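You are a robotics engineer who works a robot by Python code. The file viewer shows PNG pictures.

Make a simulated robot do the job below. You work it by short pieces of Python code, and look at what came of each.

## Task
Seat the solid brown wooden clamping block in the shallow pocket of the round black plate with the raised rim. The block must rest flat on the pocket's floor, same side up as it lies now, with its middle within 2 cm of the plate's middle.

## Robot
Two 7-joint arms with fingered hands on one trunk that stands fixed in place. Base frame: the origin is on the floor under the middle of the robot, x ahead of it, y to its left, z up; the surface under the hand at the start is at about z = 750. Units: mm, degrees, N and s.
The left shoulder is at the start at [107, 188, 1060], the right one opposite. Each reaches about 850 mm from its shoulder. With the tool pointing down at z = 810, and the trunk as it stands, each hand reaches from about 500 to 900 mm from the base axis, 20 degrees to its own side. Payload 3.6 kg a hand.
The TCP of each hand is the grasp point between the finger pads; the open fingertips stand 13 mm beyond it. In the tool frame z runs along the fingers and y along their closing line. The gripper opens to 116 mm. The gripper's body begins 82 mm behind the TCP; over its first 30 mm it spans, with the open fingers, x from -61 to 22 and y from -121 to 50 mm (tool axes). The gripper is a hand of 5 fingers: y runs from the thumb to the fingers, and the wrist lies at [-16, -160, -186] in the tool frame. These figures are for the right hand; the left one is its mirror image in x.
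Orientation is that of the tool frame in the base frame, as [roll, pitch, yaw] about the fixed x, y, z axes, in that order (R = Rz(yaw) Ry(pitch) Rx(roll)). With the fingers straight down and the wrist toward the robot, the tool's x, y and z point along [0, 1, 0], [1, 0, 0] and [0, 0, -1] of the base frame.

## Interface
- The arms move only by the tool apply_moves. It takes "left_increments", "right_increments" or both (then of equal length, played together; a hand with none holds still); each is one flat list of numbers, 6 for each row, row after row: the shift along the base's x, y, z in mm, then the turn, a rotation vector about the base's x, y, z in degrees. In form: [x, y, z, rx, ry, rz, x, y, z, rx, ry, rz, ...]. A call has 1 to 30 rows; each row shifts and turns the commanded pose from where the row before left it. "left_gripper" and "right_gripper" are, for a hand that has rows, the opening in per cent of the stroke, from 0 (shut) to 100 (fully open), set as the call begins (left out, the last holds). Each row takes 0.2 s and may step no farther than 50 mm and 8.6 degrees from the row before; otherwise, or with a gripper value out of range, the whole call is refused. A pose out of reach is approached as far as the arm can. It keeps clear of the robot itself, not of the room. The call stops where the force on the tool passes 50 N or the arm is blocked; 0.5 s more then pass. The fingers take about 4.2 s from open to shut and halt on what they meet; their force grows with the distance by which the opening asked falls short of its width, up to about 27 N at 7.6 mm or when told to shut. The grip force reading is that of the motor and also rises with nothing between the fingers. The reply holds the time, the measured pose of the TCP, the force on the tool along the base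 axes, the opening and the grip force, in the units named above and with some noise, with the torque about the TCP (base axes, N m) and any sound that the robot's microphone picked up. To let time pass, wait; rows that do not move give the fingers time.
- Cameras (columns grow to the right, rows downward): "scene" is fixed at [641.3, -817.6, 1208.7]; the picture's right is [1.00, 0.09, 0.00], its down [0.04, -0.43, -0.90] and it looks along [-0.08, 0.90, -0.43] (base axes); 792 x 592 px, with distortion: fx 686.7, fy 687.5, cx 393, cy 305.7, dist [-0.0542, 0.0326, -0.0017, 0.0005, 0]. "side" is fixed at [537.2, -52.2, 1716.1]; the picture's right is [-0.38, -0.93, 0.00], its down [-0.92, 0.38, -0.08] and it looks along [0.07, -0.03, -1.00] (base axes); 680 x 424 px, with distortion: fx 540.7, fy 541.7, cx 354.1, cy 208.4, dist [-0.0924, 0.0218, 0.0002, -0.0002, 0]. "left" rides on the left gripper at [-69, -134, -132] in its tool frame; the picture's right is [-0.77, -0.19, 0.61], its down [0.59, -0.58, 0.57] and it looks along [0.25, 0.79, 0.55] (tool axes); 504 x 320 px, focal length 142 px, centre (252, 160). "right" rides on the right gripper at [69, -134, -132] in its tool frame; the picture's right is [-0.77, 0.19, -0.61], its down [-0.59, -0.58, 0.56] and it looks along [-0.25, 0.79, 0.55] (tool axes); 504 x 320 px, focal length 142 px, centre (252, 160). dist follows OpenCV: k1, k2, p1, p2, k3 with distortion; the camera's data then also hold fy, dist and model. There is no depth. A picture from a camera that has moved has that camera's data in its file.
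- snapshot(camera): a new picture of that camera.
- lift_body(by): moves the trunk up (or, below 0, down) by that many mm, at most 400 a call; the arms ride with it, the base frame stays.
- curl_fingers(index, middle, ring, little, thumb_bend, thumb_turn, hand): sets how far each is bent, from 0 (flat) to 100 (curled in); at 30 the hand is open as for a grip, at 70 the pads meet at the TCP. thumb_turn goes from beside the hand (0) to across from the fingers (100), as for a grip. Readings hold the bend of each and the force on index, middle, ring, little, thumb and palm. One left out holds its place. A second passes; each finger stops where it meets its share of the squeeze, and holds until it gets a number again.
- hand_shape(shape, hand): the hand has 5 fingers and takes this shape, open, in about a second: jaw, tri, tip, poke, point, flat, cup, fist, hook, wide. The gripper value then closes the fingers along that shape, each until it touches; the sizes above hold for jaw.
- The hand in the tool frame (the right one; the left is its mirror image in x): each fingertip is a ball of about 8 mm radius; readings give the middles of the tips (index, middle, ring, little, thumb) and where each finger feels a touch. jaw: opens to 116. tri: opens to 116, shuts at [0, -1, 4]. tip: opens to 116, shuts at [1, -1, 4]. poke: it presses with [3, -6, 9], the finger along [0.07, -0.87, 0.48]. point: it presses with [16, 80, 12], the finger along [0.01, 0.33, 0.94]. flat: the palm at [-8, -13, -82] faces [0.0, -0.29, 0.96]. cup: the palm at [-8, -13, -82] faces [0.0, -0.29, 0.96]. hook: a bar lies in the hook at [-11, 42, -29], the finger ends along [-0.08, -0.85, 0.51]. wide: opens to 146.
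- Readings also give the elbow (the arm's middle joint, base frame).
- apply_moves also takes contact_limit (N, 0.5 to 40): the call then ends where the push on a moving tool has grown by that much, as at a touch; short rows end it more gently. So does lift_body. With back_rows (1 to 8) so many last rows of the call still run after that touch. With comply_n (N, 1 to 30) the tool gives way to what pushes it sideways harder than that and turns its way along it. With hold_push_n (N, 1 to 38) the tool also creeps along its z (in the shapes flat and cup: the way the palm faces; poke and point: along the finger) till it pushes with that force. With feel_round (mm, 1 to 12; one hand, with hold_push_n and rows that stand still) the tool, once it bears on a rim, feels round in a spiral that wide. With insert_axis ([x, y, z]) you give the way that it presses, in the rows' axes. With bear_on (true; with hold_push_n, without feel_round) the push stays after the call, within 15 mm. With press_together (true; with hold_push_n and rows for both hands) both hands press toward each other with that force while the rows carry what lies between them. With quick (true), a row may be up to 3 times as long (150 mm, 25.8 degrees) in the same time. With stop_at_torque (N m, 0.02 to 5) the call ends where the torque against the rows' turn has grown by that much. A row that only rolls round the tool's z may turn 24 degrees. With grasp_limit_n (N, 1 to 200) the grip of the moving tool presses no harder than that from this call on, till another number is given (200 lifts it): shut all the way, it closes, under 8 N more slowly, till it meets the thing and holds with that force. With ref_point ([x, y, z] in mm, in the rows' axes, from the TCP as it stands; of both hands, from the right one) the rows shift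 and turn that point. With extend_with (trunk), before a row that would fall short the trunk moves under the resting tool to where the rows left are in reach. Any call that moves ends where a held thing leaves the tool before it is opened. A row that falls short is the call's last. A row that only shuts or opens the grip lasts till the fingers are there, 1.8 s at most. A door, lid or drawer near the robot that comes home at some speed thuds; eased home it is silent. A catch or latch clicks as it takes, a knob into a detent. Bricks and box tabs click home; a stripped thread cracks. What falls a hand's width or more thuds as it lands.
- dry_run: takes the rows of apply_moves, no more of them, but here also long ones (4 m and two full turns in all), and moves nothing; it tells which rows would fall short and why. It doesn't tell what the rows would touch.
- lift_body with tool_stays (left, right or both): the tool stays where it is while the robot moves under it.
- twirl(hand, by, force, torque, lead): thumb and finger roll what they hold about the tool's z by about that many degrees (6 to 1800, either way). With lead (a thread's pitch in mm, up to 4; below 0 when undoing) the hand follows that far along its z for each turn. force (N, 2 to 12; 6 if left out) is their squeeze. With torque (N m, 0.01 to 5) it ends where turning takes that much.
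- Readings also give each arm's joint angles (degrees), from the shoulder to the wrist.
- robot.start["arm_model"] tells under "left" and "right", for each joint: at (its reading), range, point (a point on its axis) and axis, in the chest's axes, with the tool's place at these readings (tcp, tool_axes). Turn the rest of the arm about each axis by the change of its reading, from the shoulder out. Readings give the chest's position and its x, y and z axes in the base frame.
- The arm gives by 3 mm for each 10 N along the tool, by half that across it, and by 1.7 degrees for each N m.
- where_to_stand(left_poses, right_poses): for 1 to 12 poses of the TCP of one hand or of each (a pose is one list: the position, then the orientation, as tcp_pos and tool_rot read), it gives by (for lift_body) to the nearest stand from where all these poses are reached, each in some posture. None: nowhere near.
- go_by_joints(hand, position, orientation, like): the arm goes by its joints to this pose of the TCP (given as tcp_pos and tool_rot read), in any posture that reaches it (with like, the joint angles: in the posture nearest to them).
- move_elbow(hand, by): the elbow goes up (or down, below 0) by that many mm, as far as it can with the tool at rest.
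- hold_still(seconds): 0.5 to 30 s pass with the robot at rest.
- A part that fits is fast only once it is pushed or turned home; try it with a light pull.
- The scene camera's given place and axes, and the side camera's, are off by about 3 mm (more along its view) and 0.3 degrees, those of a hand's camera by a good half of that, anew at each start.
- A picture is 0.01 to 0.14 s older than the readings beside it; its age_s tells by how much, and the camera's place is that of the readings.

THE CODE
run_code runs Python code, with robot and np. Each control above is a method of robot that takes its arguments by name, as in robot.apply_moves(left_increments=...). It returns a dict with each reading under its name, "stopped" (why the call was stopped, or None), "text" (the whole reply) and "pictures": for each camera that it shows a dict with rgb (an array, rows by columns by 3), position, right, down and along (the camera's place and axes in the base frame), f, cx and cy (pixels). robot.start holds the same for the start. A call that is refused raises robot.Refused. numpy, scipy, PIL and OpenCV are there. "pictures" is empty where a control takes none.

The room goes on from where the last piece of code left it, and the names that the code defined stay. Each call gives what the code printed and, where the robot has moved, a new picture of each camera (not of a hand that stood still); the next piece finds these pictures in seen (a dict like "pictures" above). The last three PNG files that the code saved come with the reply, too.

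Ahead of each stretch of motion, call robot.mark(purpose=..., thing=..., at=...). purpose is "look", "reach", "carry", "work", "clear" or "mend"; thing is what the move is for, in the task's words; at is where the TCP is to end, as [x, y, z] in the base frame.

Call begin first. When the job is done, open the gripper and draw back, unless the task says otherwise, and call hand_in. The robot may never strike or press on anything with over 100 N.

Request:
begin()

```text
The code runs in /workdir/runs/start0.
time: 0.0
left_tcp_pos: [529.5, 167.0, 1051.5]
left_tool_rot: [-180.0, -0.1, 90.0]
left_contact_force: [-0.3, 0.3, 0.5]
left_wrist_torque: [0.01, 0.03, 0.02]
left_finger_gap: 116.0
left_grip_force: 0.0
left_shape: jaw
left_bend: [30.0, 30.0, 30.0, 30.0, 30.0, 98.0]
left_finger forces: [0.0, 0.0, 0.1, 0.1, 0.0, 0.0]
left_fingertips: [[-9.1, 66.4, 4.5], [10.0, 66.2, 4.2], [28.1, 65.9, -0.3], [43.2, 65.5, -20.0], [0.0, -66.6, 4.4]]
left_joint angles: [75.9, 60.1, -12.9, 127.7, 61.3, -115.0, 57.7]
left_elbow: [341.3, 394.2, 1044.0]
right_tcp_pos: [529.8, -277.4, 1014.5]
right_tool_rot: [-179.9, 0.0, 90.0]
right_contact_force: [-0.3, -0.5, -0.7]
right_wrist_torque: [0.0, 0.02, -0.03]
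right_finger_gap: 115.9
right_grip_force: 0.0
right_shape: jaw
right_bend: [30.0, 30.0, 30.0, 30.0, 30.0, 98.0]
right_finger forces: [0.0, 0.0, 0.0, 0.1, 0.1, 0.0]
right_fingertips: [[8.9, 66.4, 4.9], [-9.7, 65.2, 4.3], [-27.8, 66.2, 0.0], [-44.6, 65.7, -20.1], [-0.2, -67.4, 3.4]]
right_joint angles: [46.8, 95.2, -4.6, 126.1, 75.8, -76.5, 50.3]
right_elbow: [181.3, -492.2, 1102.9]
trunk travel left (down, up): [-247.0, 515.0]
chest position: [65.0, -0.2, 1054.2]
chest axes: [[0.9763, -0.0002, -0.2166], [0.0002, 1.0, 0.0001], [0.2166, -0.0001, 0.9763]]
at 0 s; pictures: scene, right, left, side
```

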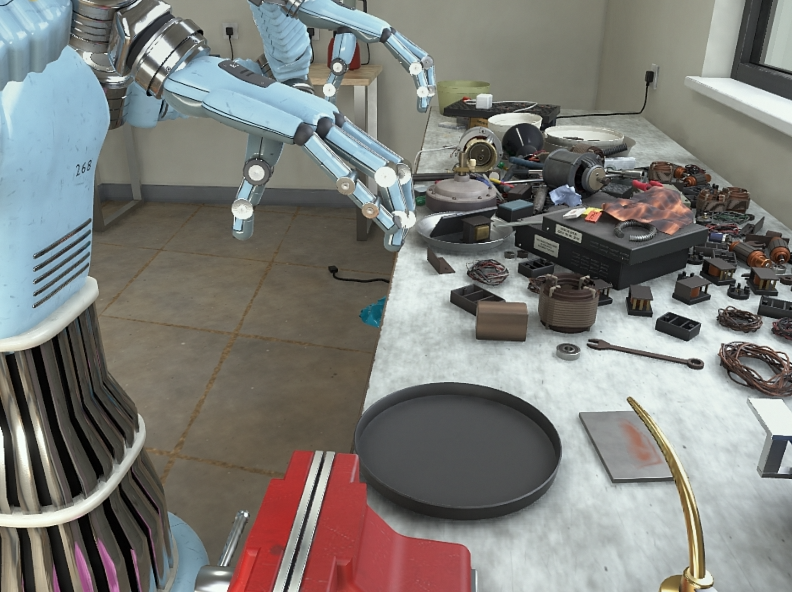

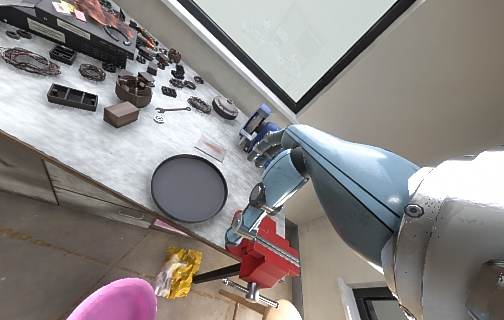

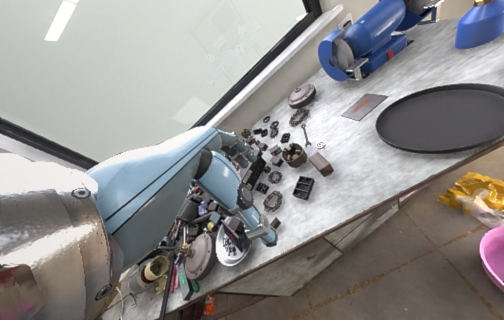

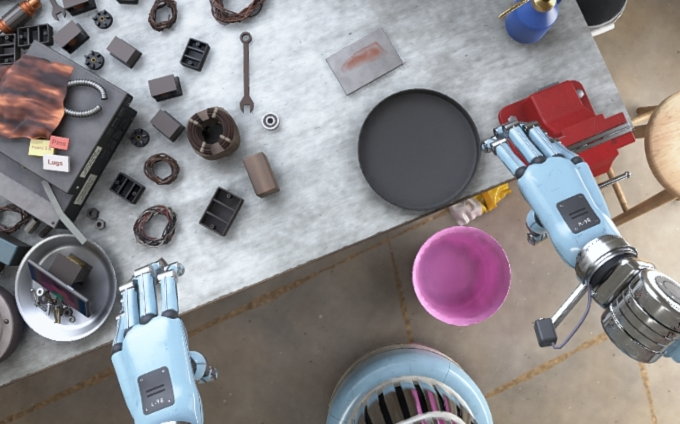

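```python
from PIL import Image
import cv2
P=robot.start['pictures']
for k,v in P.items():
    print(k,{a:(b if a!='rgb' else b.shape) for a,b in v.items()})
print(robot.start.keys())
print(robot.start['arm_model'])
def crop(p,box,s,name):
    im=Image.fromarray(p['rgb'] if isinstance(p,dict) else p).crop(box)
    im=im.resize((im.width*s,im.height*s),Image.BICUBIC); im.save(name)
crop(P['scene'],(440,260,620,370),6,'a.png')
crop(P['side'],(180,95,320,245),7,'b.png')
crop(P['right'],(60,60,180,140),8,'c.png')
```

```text
scene {'position': array([ 641.3, -817.6, 1208.7]), 'right': array([0.9958, 0.0919, 0.    ]), 'down': array([ 0.0398, -0.4313, -0.9013]), 'along': array([-0.0828,  0.8975, -0.4332]), 'f': 686.7, 'cx': 393.0, 'cy': 305.7, 'fy': 687.5, 'dist': array([-0.0542,  0.0326, -0.0017,  0.0005,  0.    ]), 'model': 'radial', 'age_s': 0.078, 'rgb': (592, 792, 3)}
right {'position': array([ 395.2, -208.7, 1149.3]), 'right': array([ 0.1872, -0.7689,  0.6113]), 'down': array([-0.5762, -0.59  , -0.5656]), 'along': array([ 0.7956, -0.2463, -0.5536]), 'f': 142.0, 'cx': 252.0, 'cy': 160.0, 'age_s': 0.071, 'rgb': (320, 504, 3)}
left {'position': array([ 396.2,   97.6, 1183.4]), 'right': array([-0.1866, -0.7687, -0.6118]), 'down': array([-0.577 ,  0.5898, -0.5651]), 'along': array([ 0.7952,  0.2476, -0.5535]), 'f': 142.0, 'cx': 252.0, 'cy': 160.0, 'age_s': 0.091, 'rgb': (320, 504, 3)}
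side {'position': array([ 537.2,  -52.2, 1716.1]), 'right': array([-0.3785, -0.9256,  0.    ]), 'down': array([-0.923 ,  0.3774, -0.0752]), 'along': array([ 0.0696, -0.0285, -0.9972]), 'f': 540.7, 'cx': 354.1, 'cy': 208.4, 'fy': 541.7, 'dist': array([-0.0924,  0.0218,  0.0002, -0.0002,  0.    ]), 'model': 'radial', 'age_s': 0.089, 'rgb': (424, 680, 3)}
dict_keys(['stopped', 'text', 'time', 'left_tcp_pos', 'left_tool_rot', 'left_contact_force', 'left_wrist_torque', 'left_finger_gap', 'left_grip_force', 'left_shape', 'left_bend', 'left_finger forces', 'left_fingertips', 'left_joint angles', 'left_elbow', 'right_tcp_pos', 'right_tool_rot', 'right_contact_force', 'right_wrist_torque', 'right_finger_gap', 'right_grip_force', 'right_shape', 'right_bend', 'right_finger forces', 'right_fingertips', 'right_joint angles', 'right_elbow', 'trunk travel left (down, up)', 'chest position', 'chest axes', 'pictures', 'arm_model'])
{'left': {'at': [75.88, 60.13, -12.88, 127.68, 61.27, -115.04, 57.66], 'range': [[-66.0, 170.0], [-23.0, 147.0], [-147.0, 147.0], [2.0, 144.0], [-164.0, 164.0], [-115.0, 115.0], [-172.0, 172.0]], 'point': [[19.6, 124.7, 0.1], [39.1, 188.2, 14.6], [105.5, 254.1, 17.5], [271.8, 395.4, 48.1], [283.1, 333.5, 121.5], [257.8, 183.5, 244.8], [305.6, 183.5, 217.8]], 'axis': [[0.0001, -0.9554, -0.2954], [0.2436, -0.2865, 0.9266], [-0.7099, -0.7036, -0.0309], [0.5899, -0.57, -0.5719], [0.1294, 0.7659, -0.6298], [-0.4154, -0.5349, -0.7357], [-0.8705, -0.0009, 0.4922]], 'slides': [False, False, False, False, False, False, False], 'tcp': [454.5, 167.5, 97.6], 'tool_axes': [[-0.0008, 1.0, 0.0005], [0.9762, 0.0006, 0.2167], [0.2167, 0.0007, -0.9762]]}, 'right': {'at': [46.78, 95.21, -4.56, 126.06, 75.79, -76.54, 50.27], 'range': [[-66.0, 170.0], [-23.0, 147.0], [-147.0, 147.0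], [2.0, 144.0], [-164.0, 164.0], [-115.0, 115.0], [-172.0, 172.0]], 'point': [[19.6, -124.5, 0.1], [34.2, -190.6, 6.1], [48.4, -282.0, 20.5], [102.9, -489.0, 72.6], [166.1, -439.4, 126.4], [265.7, -292.8, 209.8], [313.5, -292.8, 182.7]], 'axis': [[-0.0001, -0.9553, 0.2956], [-0.6846, -0.2154, -0.6964], [0.1512, -0.9765, 0.1534], [-0.6564, 0.0169, 0.7542], [0.5086, 0.7484, 0.4258], [0.3791, -0.6386, 0.6697], [0.8702, 0.0, -0.4926]], 'slides': [False, False, False, False, False, False, False], 'tcp': [462.3, -276.7, 62.5], 'tool_axes': [[-0.0004, 1.0, -0.0006], [0.9763, 0.0005, 0.2162], [0.2162, -0.0005, -0.9763]]}}
at 0 s; pictures: a.png, b.png, c.png
```

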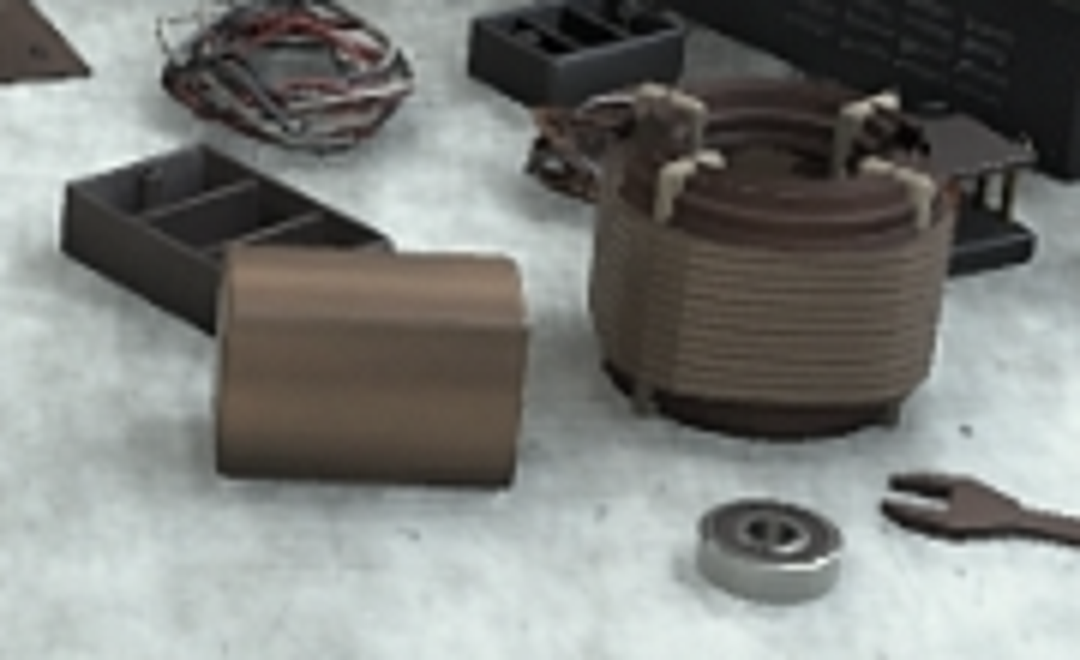

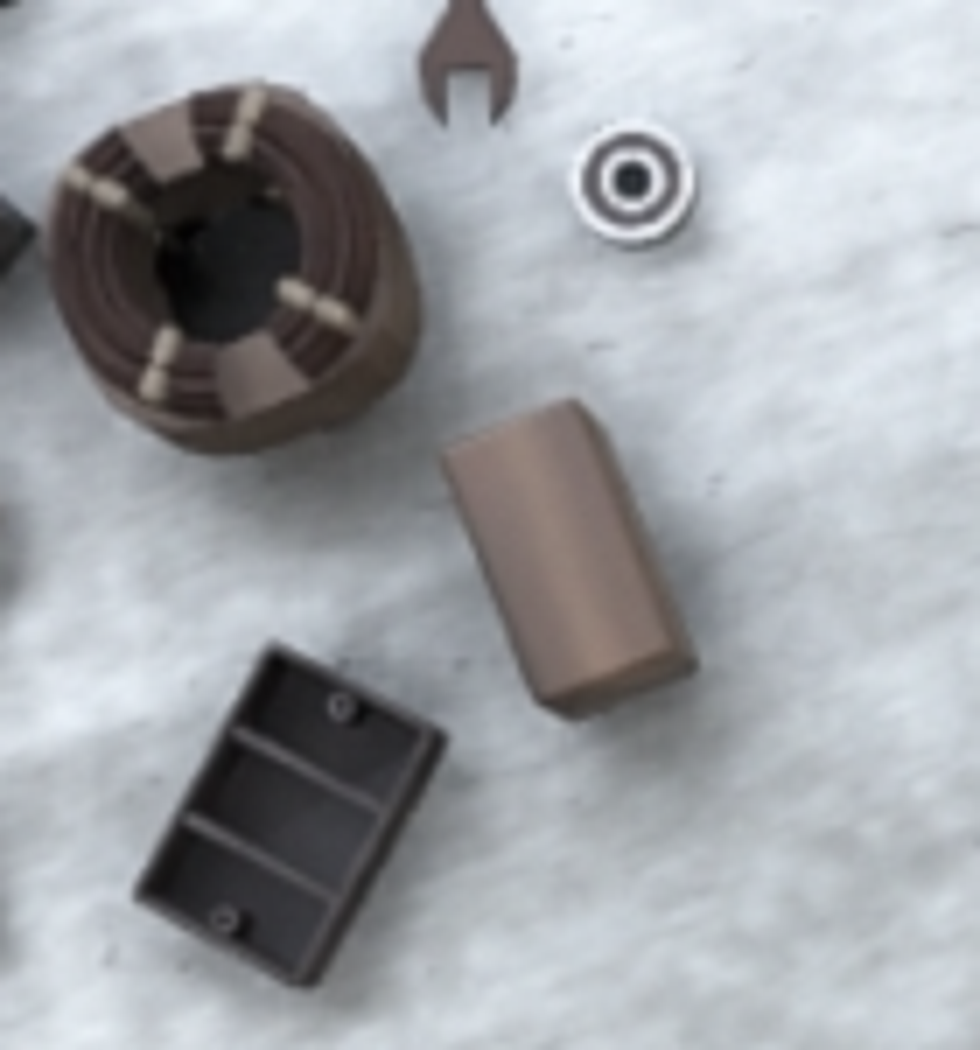

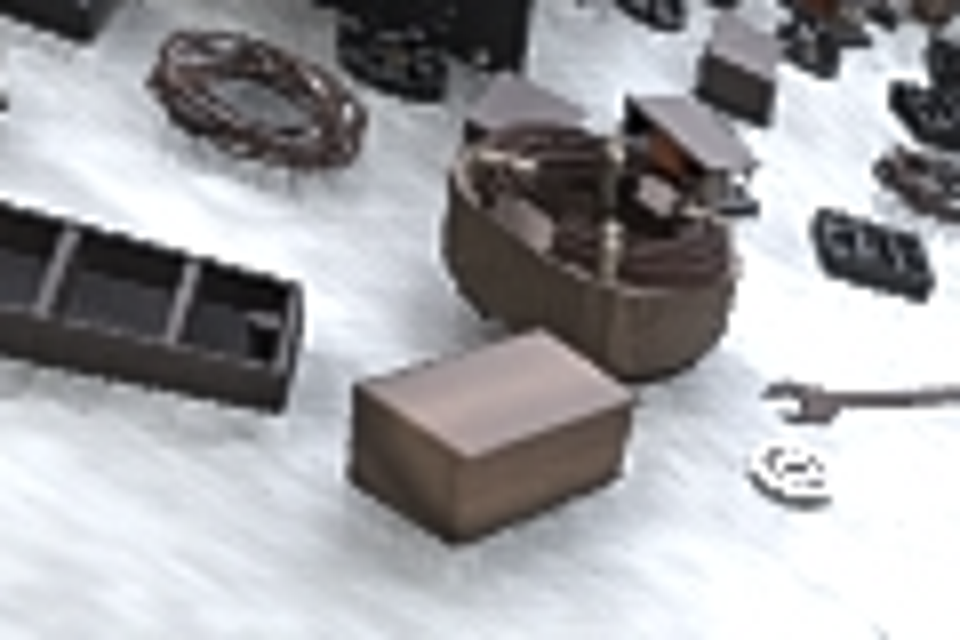

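```python
from scipy.optimize import least_squares
from scipy.spatial.transform import Rotation as Rot
def KD(p):
    K=np.array([[p['f'],0,p['cx']],[0,p.get('fy',p['f']),p['cy']],[0,0,1.]])
    return K,np.array(p.get('dist',np.zeros(5)),float)
def RM(p): return np.array([p['right'],p['down'],p['along']])
def ray(p,uv):
    K,D=KD(p); n=cv2.undistortPoints(np.array([[uv]],float),K,D)[0,0]
    d=RM(p).T@np.array([n[0],n[1],1]); return d/np.linalg.norm(d)
def onz(p,uv,z):
    d=ray(p,uv); o=np.array(p['position']); return o+d*(z-o[2])/d[2]
def proj(p,X):
    K,D=KD(p); X=np.atleast_2d(X).astype(float); c=(X-p['position'])@RM(p).T
    return cv2.projectPoints(c,np.zeros(3),np.zeros(3),K,D)[0][:,0]
def tri(obs):
    A=np.zeros((3,3));b=np.zeros(3)
    for p,uv in obs:
        d=ray(p,uv);M=np.eye(3)-np.outer(d,d);A+=M;b+=M@p['position']
    X=np.linalg.solve(A,b); return X,[np.round(proj(p,X)[0]-uv,1) for p,uv in obs]
def un(o,s,uv): return np.array(o)+np.array(uv)/s-0.5
sc=lambda u,v:(P['scene'],un((440,260),6,(u,v)))
sd=lambda u,v:(P['side'],un((180,95),7,(u,v)))
rt=lambda u,v:(P['right'],un((60,60),8,(u,v)))
np.set_printoptions(precision=1,suppress=True)
C={(-1,-1,1):[sc(222,318),sd(672,645),rt(465,458)],
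(1,-1,1):[sc(528,325),sd(575,398),rt(635,397)],
(1,1,1):[sc(518,257),sd(441,455),rt(540,328)],
(-1,1,1):[sc(228,246),sd(537,702),rt(355,387)],
(-1,-1,0):[sc(219,477),sd(697,668),rt(455,545)],
(1,-1,0):[sc(514,489),rt(620,470)],
(-1,1,0):[sd(572,720),rt(350,478)]}
for k,o in C.items(): print(k,*tri(o))
def corner(q,k):
    x,y,a,L,W,z0,H=q; a=np.radians(a)
    return np.array([x+k[0]*L/2*np.cos(a)-k[1]*W/2*np.sin(a),y+k[0]*L/2*np.sin(a)+k[1]*W/2*np.cos(a),z0+H*k[2]])
r=least_squares(lambda q:np.concatenate([proj(p,corner(q,k))[0]-uv for k,o in C.items() for p,uv in o]),[720,40,0,70,35,750,40])
print(r.x,np.abs(r.fun).max()); BQ=r.x
crop(P['scene'],(340,365,580,535),5,'a.png')
crop(P['side'],(345,75,495,225),7,'b.png')
crop(P['right'],(140,140,240,235),9,'c.png')
```

```text
(-1, -1, 1) [683.2  31.8 796.8] [array([ 4.2, -2. ]), array([1. , 1.9]), array([-0.4,  1.1])]
(1, -1, 1) [750.3  31.8 797.4] [array([ 2.8, -1.6]), array([0.5, 1.3]), array([-0.2,  0.8])]
(1, 1, 1) [750.4  67.6 797.8] [array([ 2.3, -1.7]), array([0.4, 0.9]), array([-0.2,  0.9])]
(-1, 1, 1) [683.7  67.2 797. ] [array([ 3. , -1.1]), array([1. , 1.3]), array([-0.6,  0.5])]
(-1, -1, 0) [683.5  31.9 755.6] [array([ 3.2, -1.9]), array([0.6, 1.1]), array([-0.4,  1.1])]
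(1, -1, 0) [749.9  31.5 757.4] [array([ 2.4, -2.9]), array([-0.5,  1.6])]
(-1, 1, 0) [684.6  66.5 759.3] [array([-0.1,  0.2]), array([0.2, 0. ])]
[716.   49.4  -0.5  66.3  35.8 754.5  41.5] 3.7801777789339326
at 0 s; pictures: a.png, b.png, c.png
```

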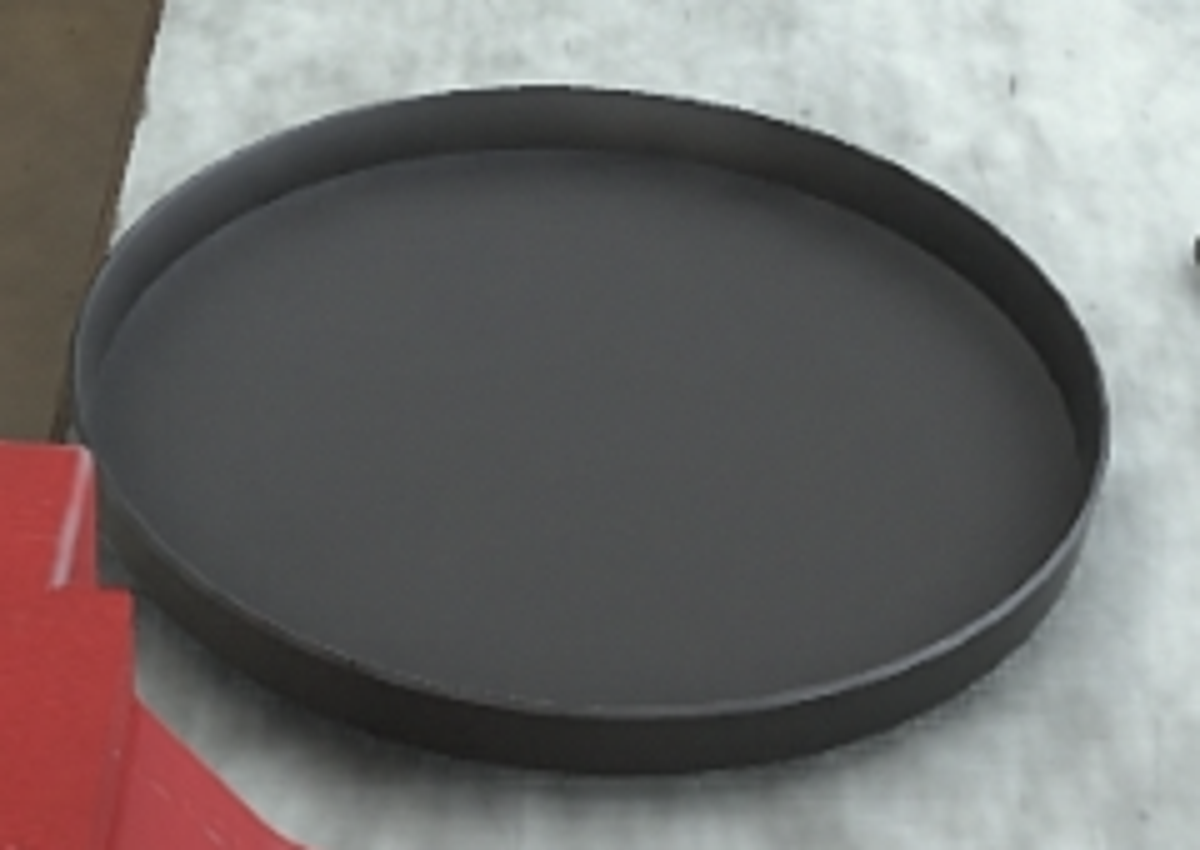

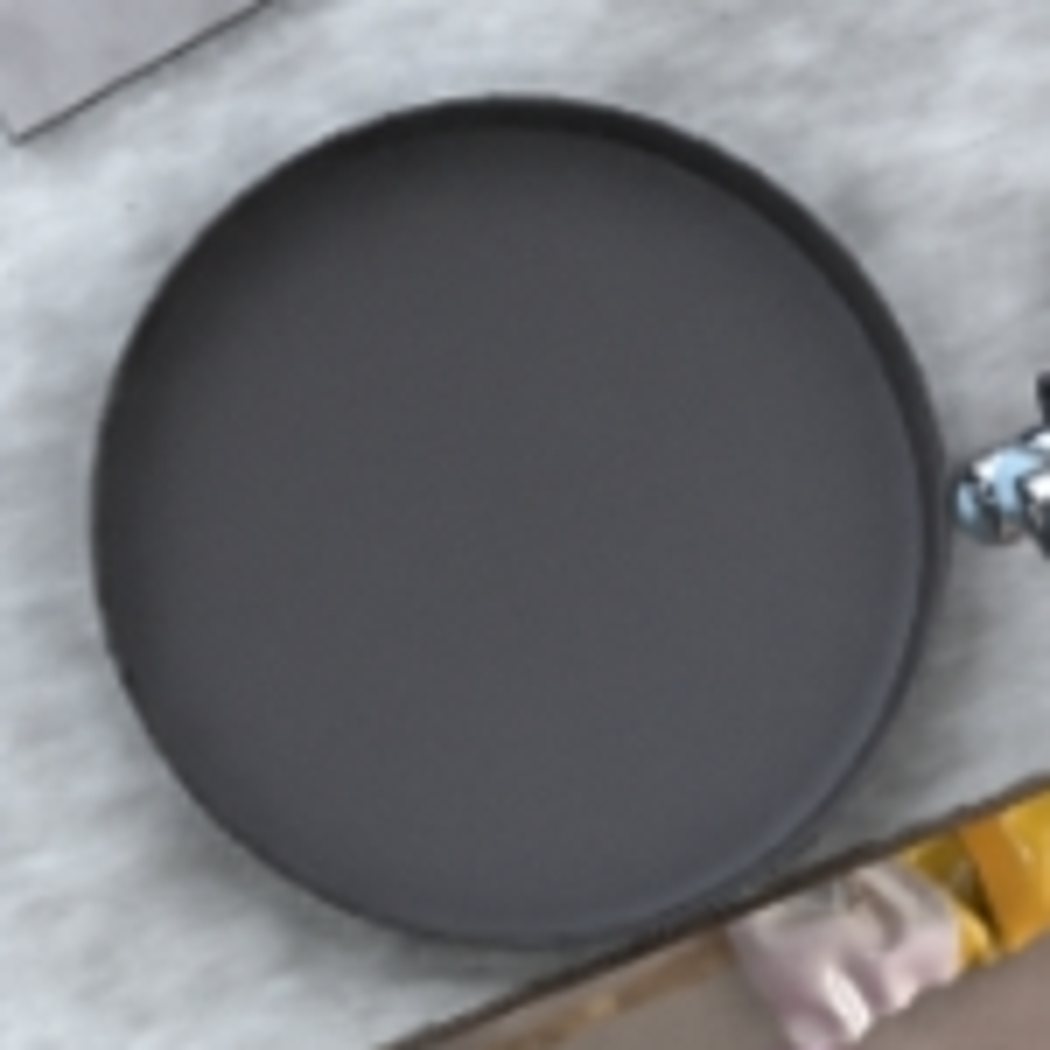

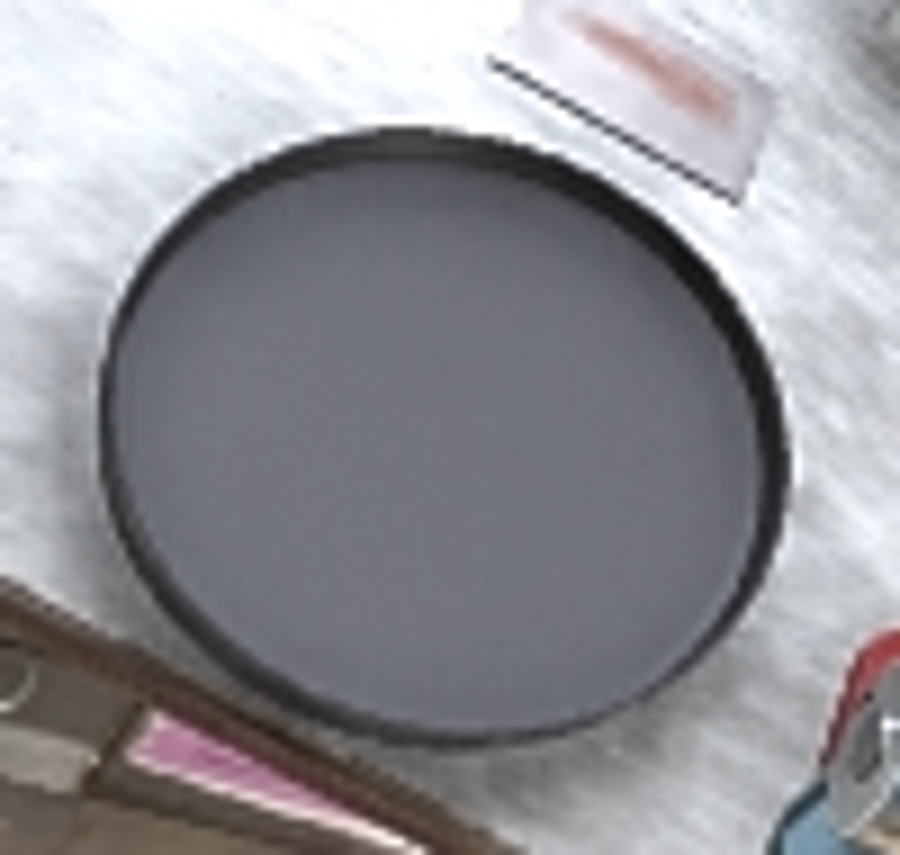

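```python
rim={'scene':[un((340,365),5,u) for u in [(555,86),(75,355),(1110,425),(640,716),(300,133),(850,145),(1020,262),(150,210),(900,673),(1050,567),(350,668)]],
'side':[un((345,75),7,u) for u in [(520,94),(90,520),(520,949),(948,500),(220,215),(820,217),(215,822),(822,822)]],
'right':[un((140,140),9,u) for u in [(415,125),(98,410),(792,465),(460,748),(200,200),(680,238),(700,668)]]}
for z in (770,775,780):
  for k,us in rim.items():
    X=np.array([onz(P[k],u,z) for u in us])
    r=least_squares(lambda q:np.linalg.norm(X[:,:2]-q[:2],axis=1)-q[2],[660,-220,100]); print(z,k,r.x,np.abs(r.fun).max().round(1))
def res(q):
    return np.concatenate([[np.linalg.norm(onz(P[k],u,q[3])[:2]-q[:2])-q[2] for u in us] for k,us in rim.items()])
r=least_squares(res,[660,-220,100,775]);print(r.x)
# floor / bottom heights from scene
for z in (748,750,752,754,756,758,760):
    print(z,onz(P['scene'],un((340,365),5,(555,149)),z),onz(P['scene'],un((340,365),5,(640,775)),z))
print('rim',onz(P['scene'],rim['scene'][0],r.x[3]),onz(P['scene'],rim['scene'][3],r.x[3]))
print('stator top',[onz(*sd(*u),812) for u in [(228,252),(50,230),(260,80),(385,250),(230,420),(340,350)]])
print('tray',[onz(*sd(*u),772) for u in [(272,642),(440,730),(303,985),(135,895)]])
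print('bearing',onz(*sd(632,180),762))
print('block top by side',[onz(*sd(*u),796) for u in [(672,645),(575,398),(441,455),(537,702)]])
print('block top by right',[onz(*rt(*u),796) for u in [(465,458),(635,397),(540,328),(355,387)]])
print('stator tie',tri([sd(70,178),sc(890,98)]), tri([sd(350,320),sc(670,175)]))
print('tray corner',tri([sd(135,895),sc(205,143)]),tri([sd(303,985),sc(68,185)]))
crop(P['left'],(270,125,350,205),11,'a.png')
crop(P['scene'],(100,0,460,270),3,'b.png')
crop(P['side'],(460,60,680,380),3,'c.png')
```

```text
770 scene [ 653.4 -221.3  108.3] 2.2
770 side [ 658.7 -226.1  109.4] 1.0
770 right [ 660.1 -224.3  110.7] 1.9
775 scene [ 653.3 -228.1  107.1] 2.2
775 side [ 658.  -225.2  108.8] 1.0
775 right [ 656.6 -224.1  109.2] 1.9
780 scene [ 653.1 -234.9  105.8] 2.2
780 side [ 657.4 -224.2  108.2] 1.0
780 right [ 653.1 -223.9  107.8] 1.8
[ 656.  -225.2  108.4  773.5]
748 [ 646.2 -105.5  748. ] [ 666.  -320.2  748. ]
750 [ 646.2 -108.6  750. ] [ 665.9 -322.4  750. ]
752 [ 646.2 -111.7  752. ] [ 665.8 -324.6  752. ]
754 [ 646.1 -114.7  754. ] [ 665.7 -326.7  754. ]
756 [ 646.1 -117.8  756. ] [ 665.6 -328.9  756. ]
758 [ 646.1 -120.9  758. ] [ 665.5 -331.   758. ]
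760 [ 646.1 -124.   760. ] [ 665.4 -333.2  760. ]
rim [ 645.5 -117.6  773.5] [ 664.7 -332.6  773.5]
stator top [array([815.6,  96.2, 812. ]), array([837.7, 135.1, 812. ]), array([852.7,  73.7, 812. ]), array([801.2,  60.3, 812. ]), array([776.6, 110.5, 812. ]), array([782.3,  79.3, 812. ])]
tray [array([730.2, 127.9, 772. ]), array([693.2,  96.4, 772. ]), array([646.7, 151.8, 772. ]), array([683.8, 183.2, 772. ])]
bearing [808.3   0.9 762. ]
block top by side [array([687. ,  32.1, 796. ]), array([753.1,  31.9, 796. ]), array([752.6,  67.8, 796. ]), array([686.6,  68. , 796. ])]
block top by right [array([687.4,  34.6, 796. ]), array([754.8,  34.8, 796. ]), array([755.7,  71.5, 796. ]), array([686.8,  68.7, 796. ])]
stator tie (array([843.5, 125.3, 815.4]), [array([0.7, 1.8]), array([ 2.2, -0.4])]) (array([784.3,  74. , 815.3]), [array([0.7, 1.6]), array([ 2.1, -0.4])])
tray corner (array([680.5, 183.2, 771.1]), [array([0.9, 1.8]), array([ 2.2, -0.2])]) (array([644.1, 151.7, 771.5]), [array([0.7, 1.3]), array([ 1.7, -0.1])])
at 0 s; pictures: a.png, b.png, c.png
```

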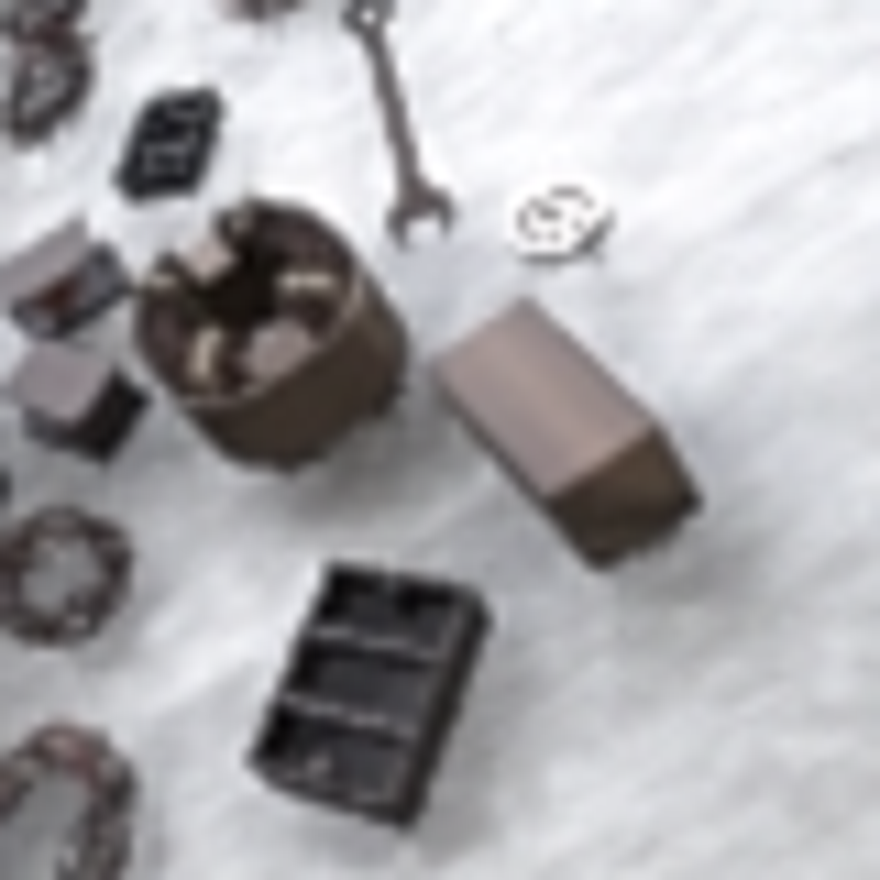

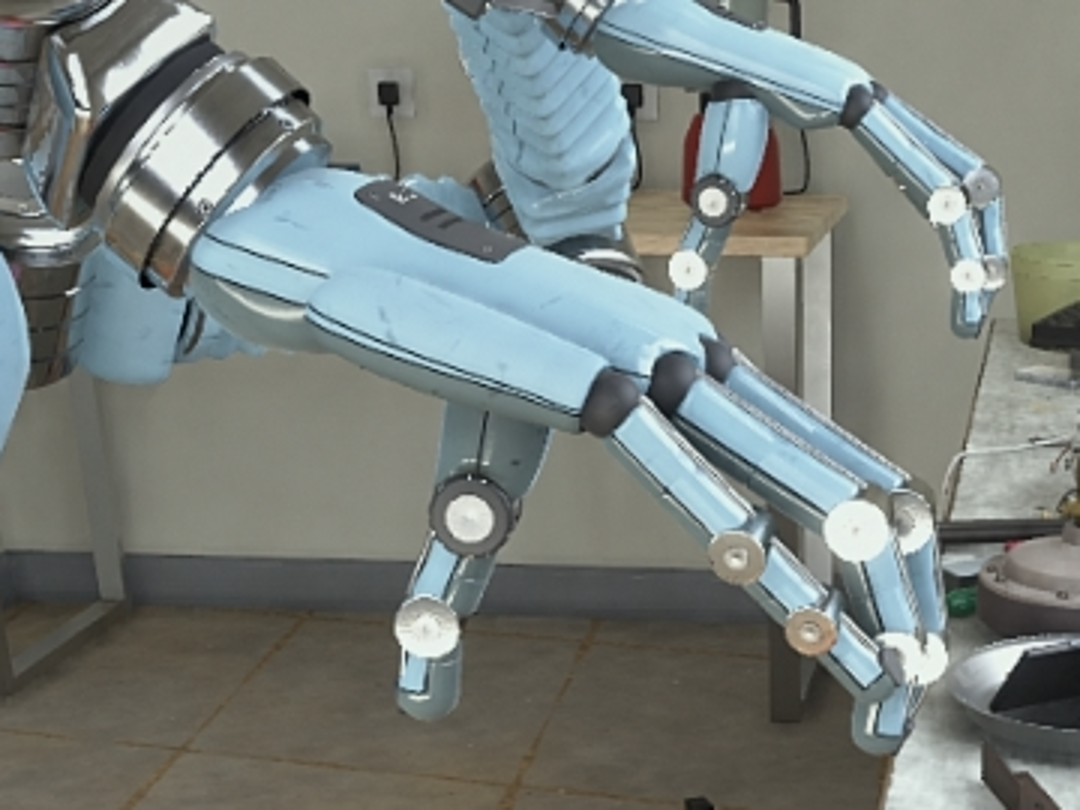

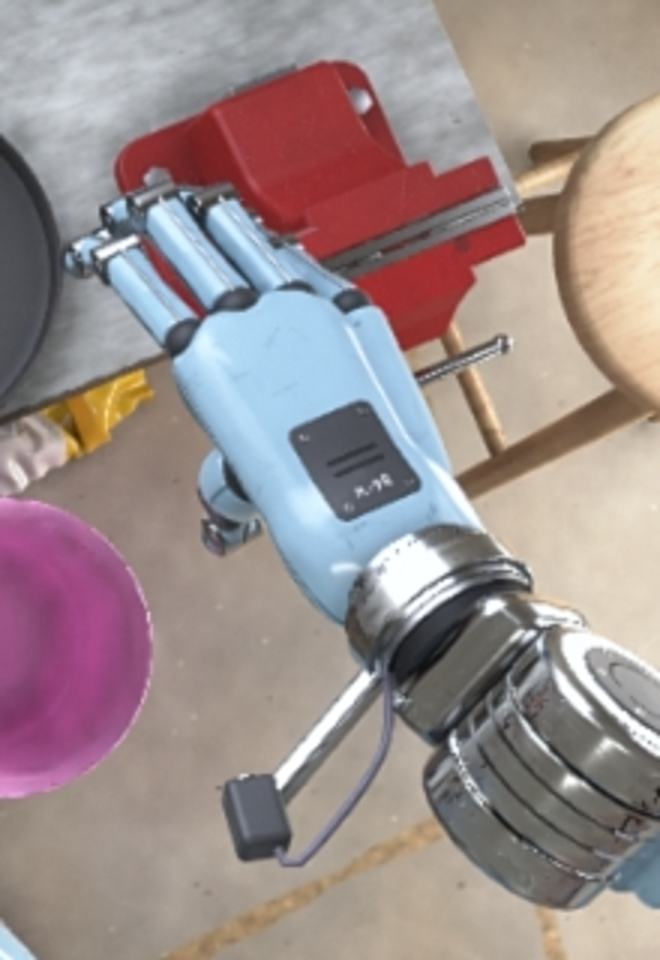

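```python
for z in (840,860,880,900,920):
    print(z,onz(P['scene'],(325,452),z),onz(P['scene'],(288,590),z),onz(P['side'],(575,149),z),onz(P['side'],(631,126),z))
R0=Rot.from_euler('xyz',robot.start['right_tool_rot'],degrees=True); p0=np.array(robot.start['right_tcp_pos'])
def Rg(tilt,yaw=0):
    t=np.radians(tilt); M=np.array([[-np.cos(t),0,-np.sin(t)],[0,1,0],[np.sin(t),0,-np.cos(t)]]).T
    return Rot.from_euler('z',yaw,degrees=True)*Rot.from_matrix(M)
def rows(poses):
    out=[]
    for (a,Ra),(b,Rb) in zip(poses[:-1],poses[1:]):
        out+=list(np.array(b,float)-a)+list((Rb*Ra.inv()).as_rotvec(degrees=True))
    return [float(x) for x in out]
for tilt in (10,15,20,25):
    G=Rg(tilt); Q=Rg(tilt,-45)
    ps=[(p0,R0),(np.array([717,50,870.]),G),(np.array([717,50,780.]),G),(np.array([717,50,850.]),G),(np.array([657,-225,850.]),Q),(np.array([657,-225,780.]),Q)]
    print(tilt,G.as_euler('xyz',degrees=True),robot.dry_run(right_increments=rows(ps))['text'])
```

```text
840 [ 539.2 -348.5  840. ] [ 541.1 -497.9  840. ] [ 550.8 -455.5  840. ] [ 550.3 -562.7  840. ]
860 [ 544.7 -374.   860. ] [ 546.5 -515.2  860. ] [ 550.4 -446.3  860. ] [ 550.  -551.1  860. ]
880 [ 550.3 -399.4  880. ] [ 552.  -532.5  880. ] [ 550.1 -437.1  880. ] [ 549.7 -539.4  880. ]
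900 [ 555.8 -424.8  900. ] [ 557.4 -549.9  900. ] [ 549.8 -427.8  900. ] [ 549.4 -527.8  900. ]
920 [ 561.4 -450.3  920. ] [ 562.9 -567.2  920. ] [ 549.5 -418.6  920. ] [ 549.1 -516.1  920. ]
10 [180.  10. 180.] right hand would fall short: row 2 (row 2: the arm is stretched; short by 8.0 mm and 0.0 degrees; another posture of the arm reaches the last pose; with extend_with the robot looks for a place from which the rows are in reach)
right fingertips at the last pose, as now bent (base frame): [[698.0, -172.0, 775.0], [712.0, -185.0, 778.0], [723.0, -197.0, 786.0], [732.0, -206.0, 808.0], [610.0, -272.0, 777.0]]
15 [180.  15. 180.] every row is in reach
right fingertips at the last pose, as now bent (base frame): [[699.0, -172.0, 774.0], [712.0, -185.0, 779.0], [723.0, -197.0, 788.0], [730.0, -204.0, 812.0], [611.0, -273.0, 777.0]]
20 [180.  20. 180.] every row is in reach
right fingertips at the last pose, as now bent (base frame): [[699.0, -173.0, 773.0], [712.0, -185.0, 780.0], [723.0, -196.0, 791.0], [728.0, -202.0, 815.0], [611.0, -273.0, 777.0]]
25 [180.  25. 180.] every row is in reach
right fingertips at the last pose, as now bent (base frame): [[700.0, -173.0, 773.0], [712.0, -186.0, 781.0], [722.0, -196.0, 793.0], [726.0, -200.0, 818.0], [611.0, -273.0, 777.0]]
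at 0 s; pictures: scene, side
```

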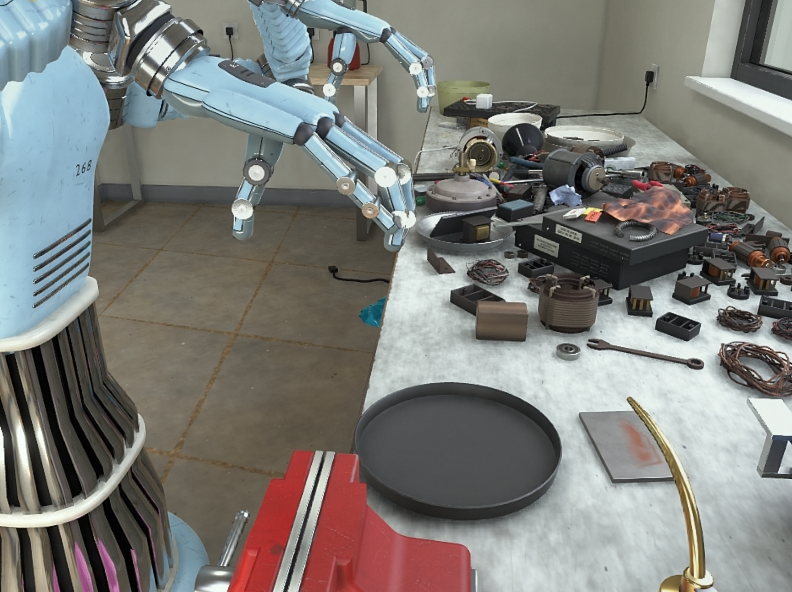

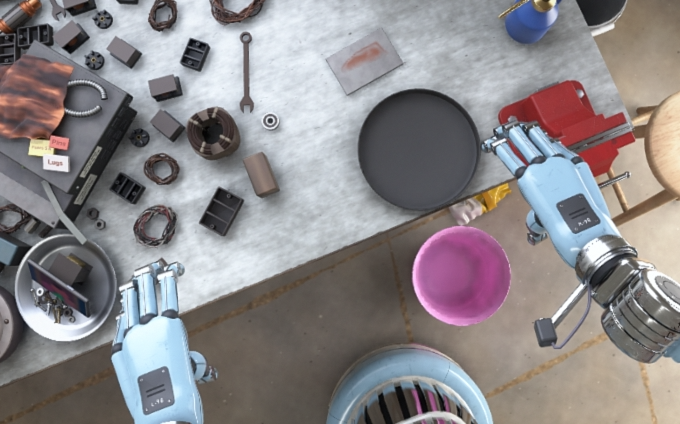

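```python
from scipy.spatial.transform import Slerp
def bez(pts,t):
    pts=[np.array(p,float) for p in pts]
    while len(pts)>1: pts=[a+(b-a)*t for a,b in zip(pts[:-1],pts[1:])]
    return pts[0]
def path(pts,Ra,Rb,n,r0=0,r1=1):
    T=np.linspace(0,1,400); X=np.array([bez(pts,t) for t in T]); S=np.r_[0,np.cumsum(np.linalg.norm(np.diff(X,axis=0),axis=1))]; S/=S[-1]
    v=np.minimum(1,np.minimum(np.arange(1,n+1),np.arange(n,0,-1))/3.); s=np.r_[0,np.cumsum(v)]/v.sum()
    sl=Slerp([0,1],Rot.concatenate([Ra,Rb]))
    return [(bez(pts,np.interp(u,S,T)),sl(float(np.clip((u-r0)/(r1-r0),0,1)))) for u in s]
def chk(rw):
    a=np.array(rw).reshape(-1,6); print(len(a),np.linalg.norm(a[:,:3],axis=1).max(),np.linalg.norm(a[:,3:],axis=1).max())
def show(r):
    print('stopped',r['stopped']); print('\n'.join(l for l in r['text'].split('\n') if not l.startswith('left')))
G=Rg(20); pre=np.array([716,50,845.])
ps=path([p0,[640,-130,1000],[716,50,940],pre],R0,G,16,0,0.9); rw=rows(ps); chk(rw)
d=robot.dry_run(right_increments=rw); print(d['text'])
if 'every row is in reach' in d['text']:
    robot.mark(purpose='reach',thing='brown wooden clamping block',at=[717,50,780])
    r=robot.hand_shape(shape='tri',hand='right'); print(r['right_fingertips'])
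    r=robot.apply_moves(right_increments=rw,right_gripper=55); show(r)
```

```text
16 31.401819000253358 7.281356424507396
every row is in reach
right fingertips at the last pose, as now bent (base frame): [[710.0, 117.0, 838.0], [727.0, 117.0, 845.0], [743.0, 117.0, 856.0], [751.0, 117.0, 880.0], [718.0, -16.0, 842.0]]
[[9.5, 66.3, 5.2], [-9.7, 65.2, 4.3], [-25.3, -26.1, -47.4], [-38.8, -28.5, -53.5], [-0.2, -67.4, 3.4]]
stopped None
time: 4.6
right_tcp_pos: [715.9, 49.7, 843.3]
right_tool_rot: [179.8, 19.9, -179.9]
right_contact_force: [-0.6, -1.1, 0.2]
right_wrist_torque: [-0.02, 0.0, -0.01]
right_finger_gap: 63.0
right_grip_force: 0.1
right_shape: tri
right_bend: [48.0, 48.0, 95.0, 96.0, 48.0, 100.0]
right_finger forces: [0.0, 0.0, 0.0, 0.0, 0.0, 0.0]
right_fingertips: [[10.2, 38.6, 4.8], [-9.5, 39.5, 3.8], [-24.5, -27.1, -51.1], [-37.4, -28.8, -59.7], [0.1, -40.1, 4.7]]
right_joint angles: [81.0, 27.0, -35.9, 50.9, 91.5, -65.3, -74.3]
right_elbow: [405.6, -231.4, 981.5]
right joints allow a turn about the tool's z of: [150.0, -10.0]
trunk travel left (down, up): [-247.0, 515.0]
chest position: [65.0, 0.0, 1054.2]
chest axes: [[0.9763, -0.0001, -0.2166], [0.0, 1.0, -0.0001], [0.2166, 0.0001, 0.9763]]
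at 5 s; pictures: scene, right, side
```

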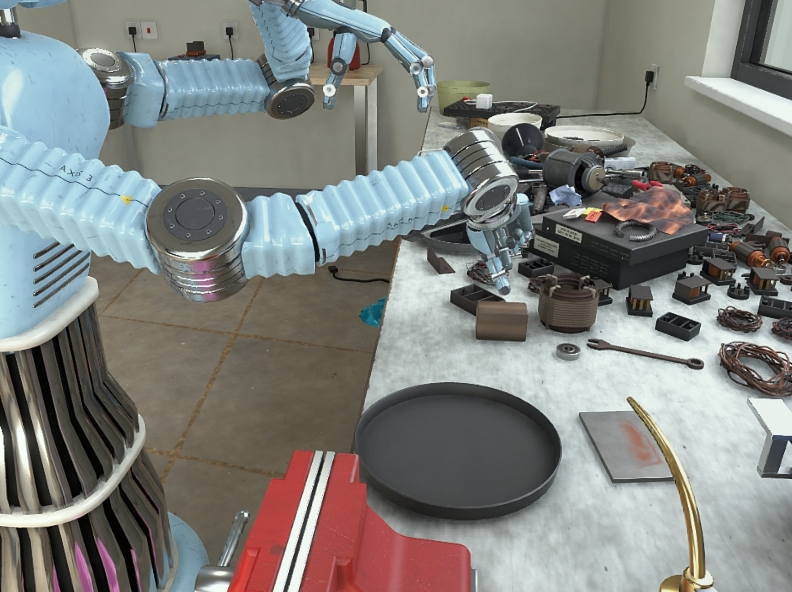

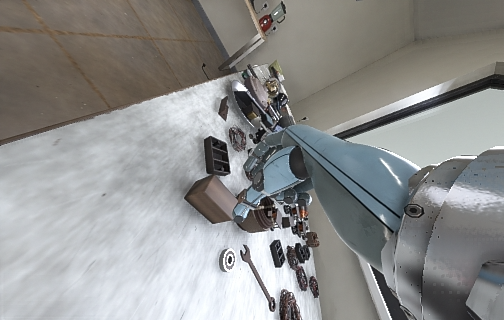

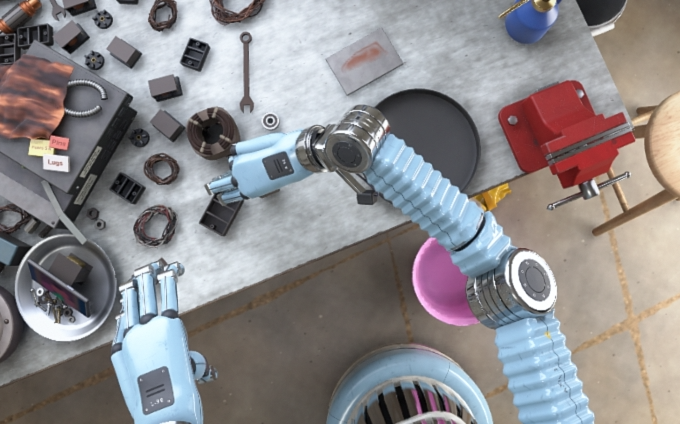

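```python
S1=dict(seen)
def over(p,q,box,s,name,extra=[]):
    im=np.array(Image.fromarray(p['rgb']).crop(box).resize(((box[2]-box[0])*s,(box[3]-box[1])*s),Image.BICUBIC))
    X=[corner(q,(a,b,c)) for a in(-1,1) for b in(-1,1) for c in(0,1)]
    for u in proj(p,X): cv2.circle(im,tuple(int(x) for x in (u+0.5-box[:2])*s),3,(0,255,0),-1)
    for e in extra: cv2.circle(im,tuple(int(x) for x in (proj(p,e)[0]+0.5-box[:2])*s),3,(255,0,0),-1)
    Image.fromarray(im).save(name)
def tips(r): return Rot.from_euler('xyz',r['right_tool_rot'],degrees=True).apply(r['right_fingertips'])+r['right_tcp_pos']
BQ=np.array([719,50,0,66,36,752,44.])
print(tips(r))
over(S1['right'],BQ,(170,130,290,240),9,'a.png',tips(r))
over(S1['scene'],BQ,(440,230,610,360),6,'b.png',tips(r))
```

```text
[[707.8  88.3 835.4]
 [726.   89.2 843.1]
 [721.6  22.4 899.6]
 [730.8  20.7 912.1]
 [717.5   9.6 838.7]]
at 5 s; pictures: a.png, b.png
```

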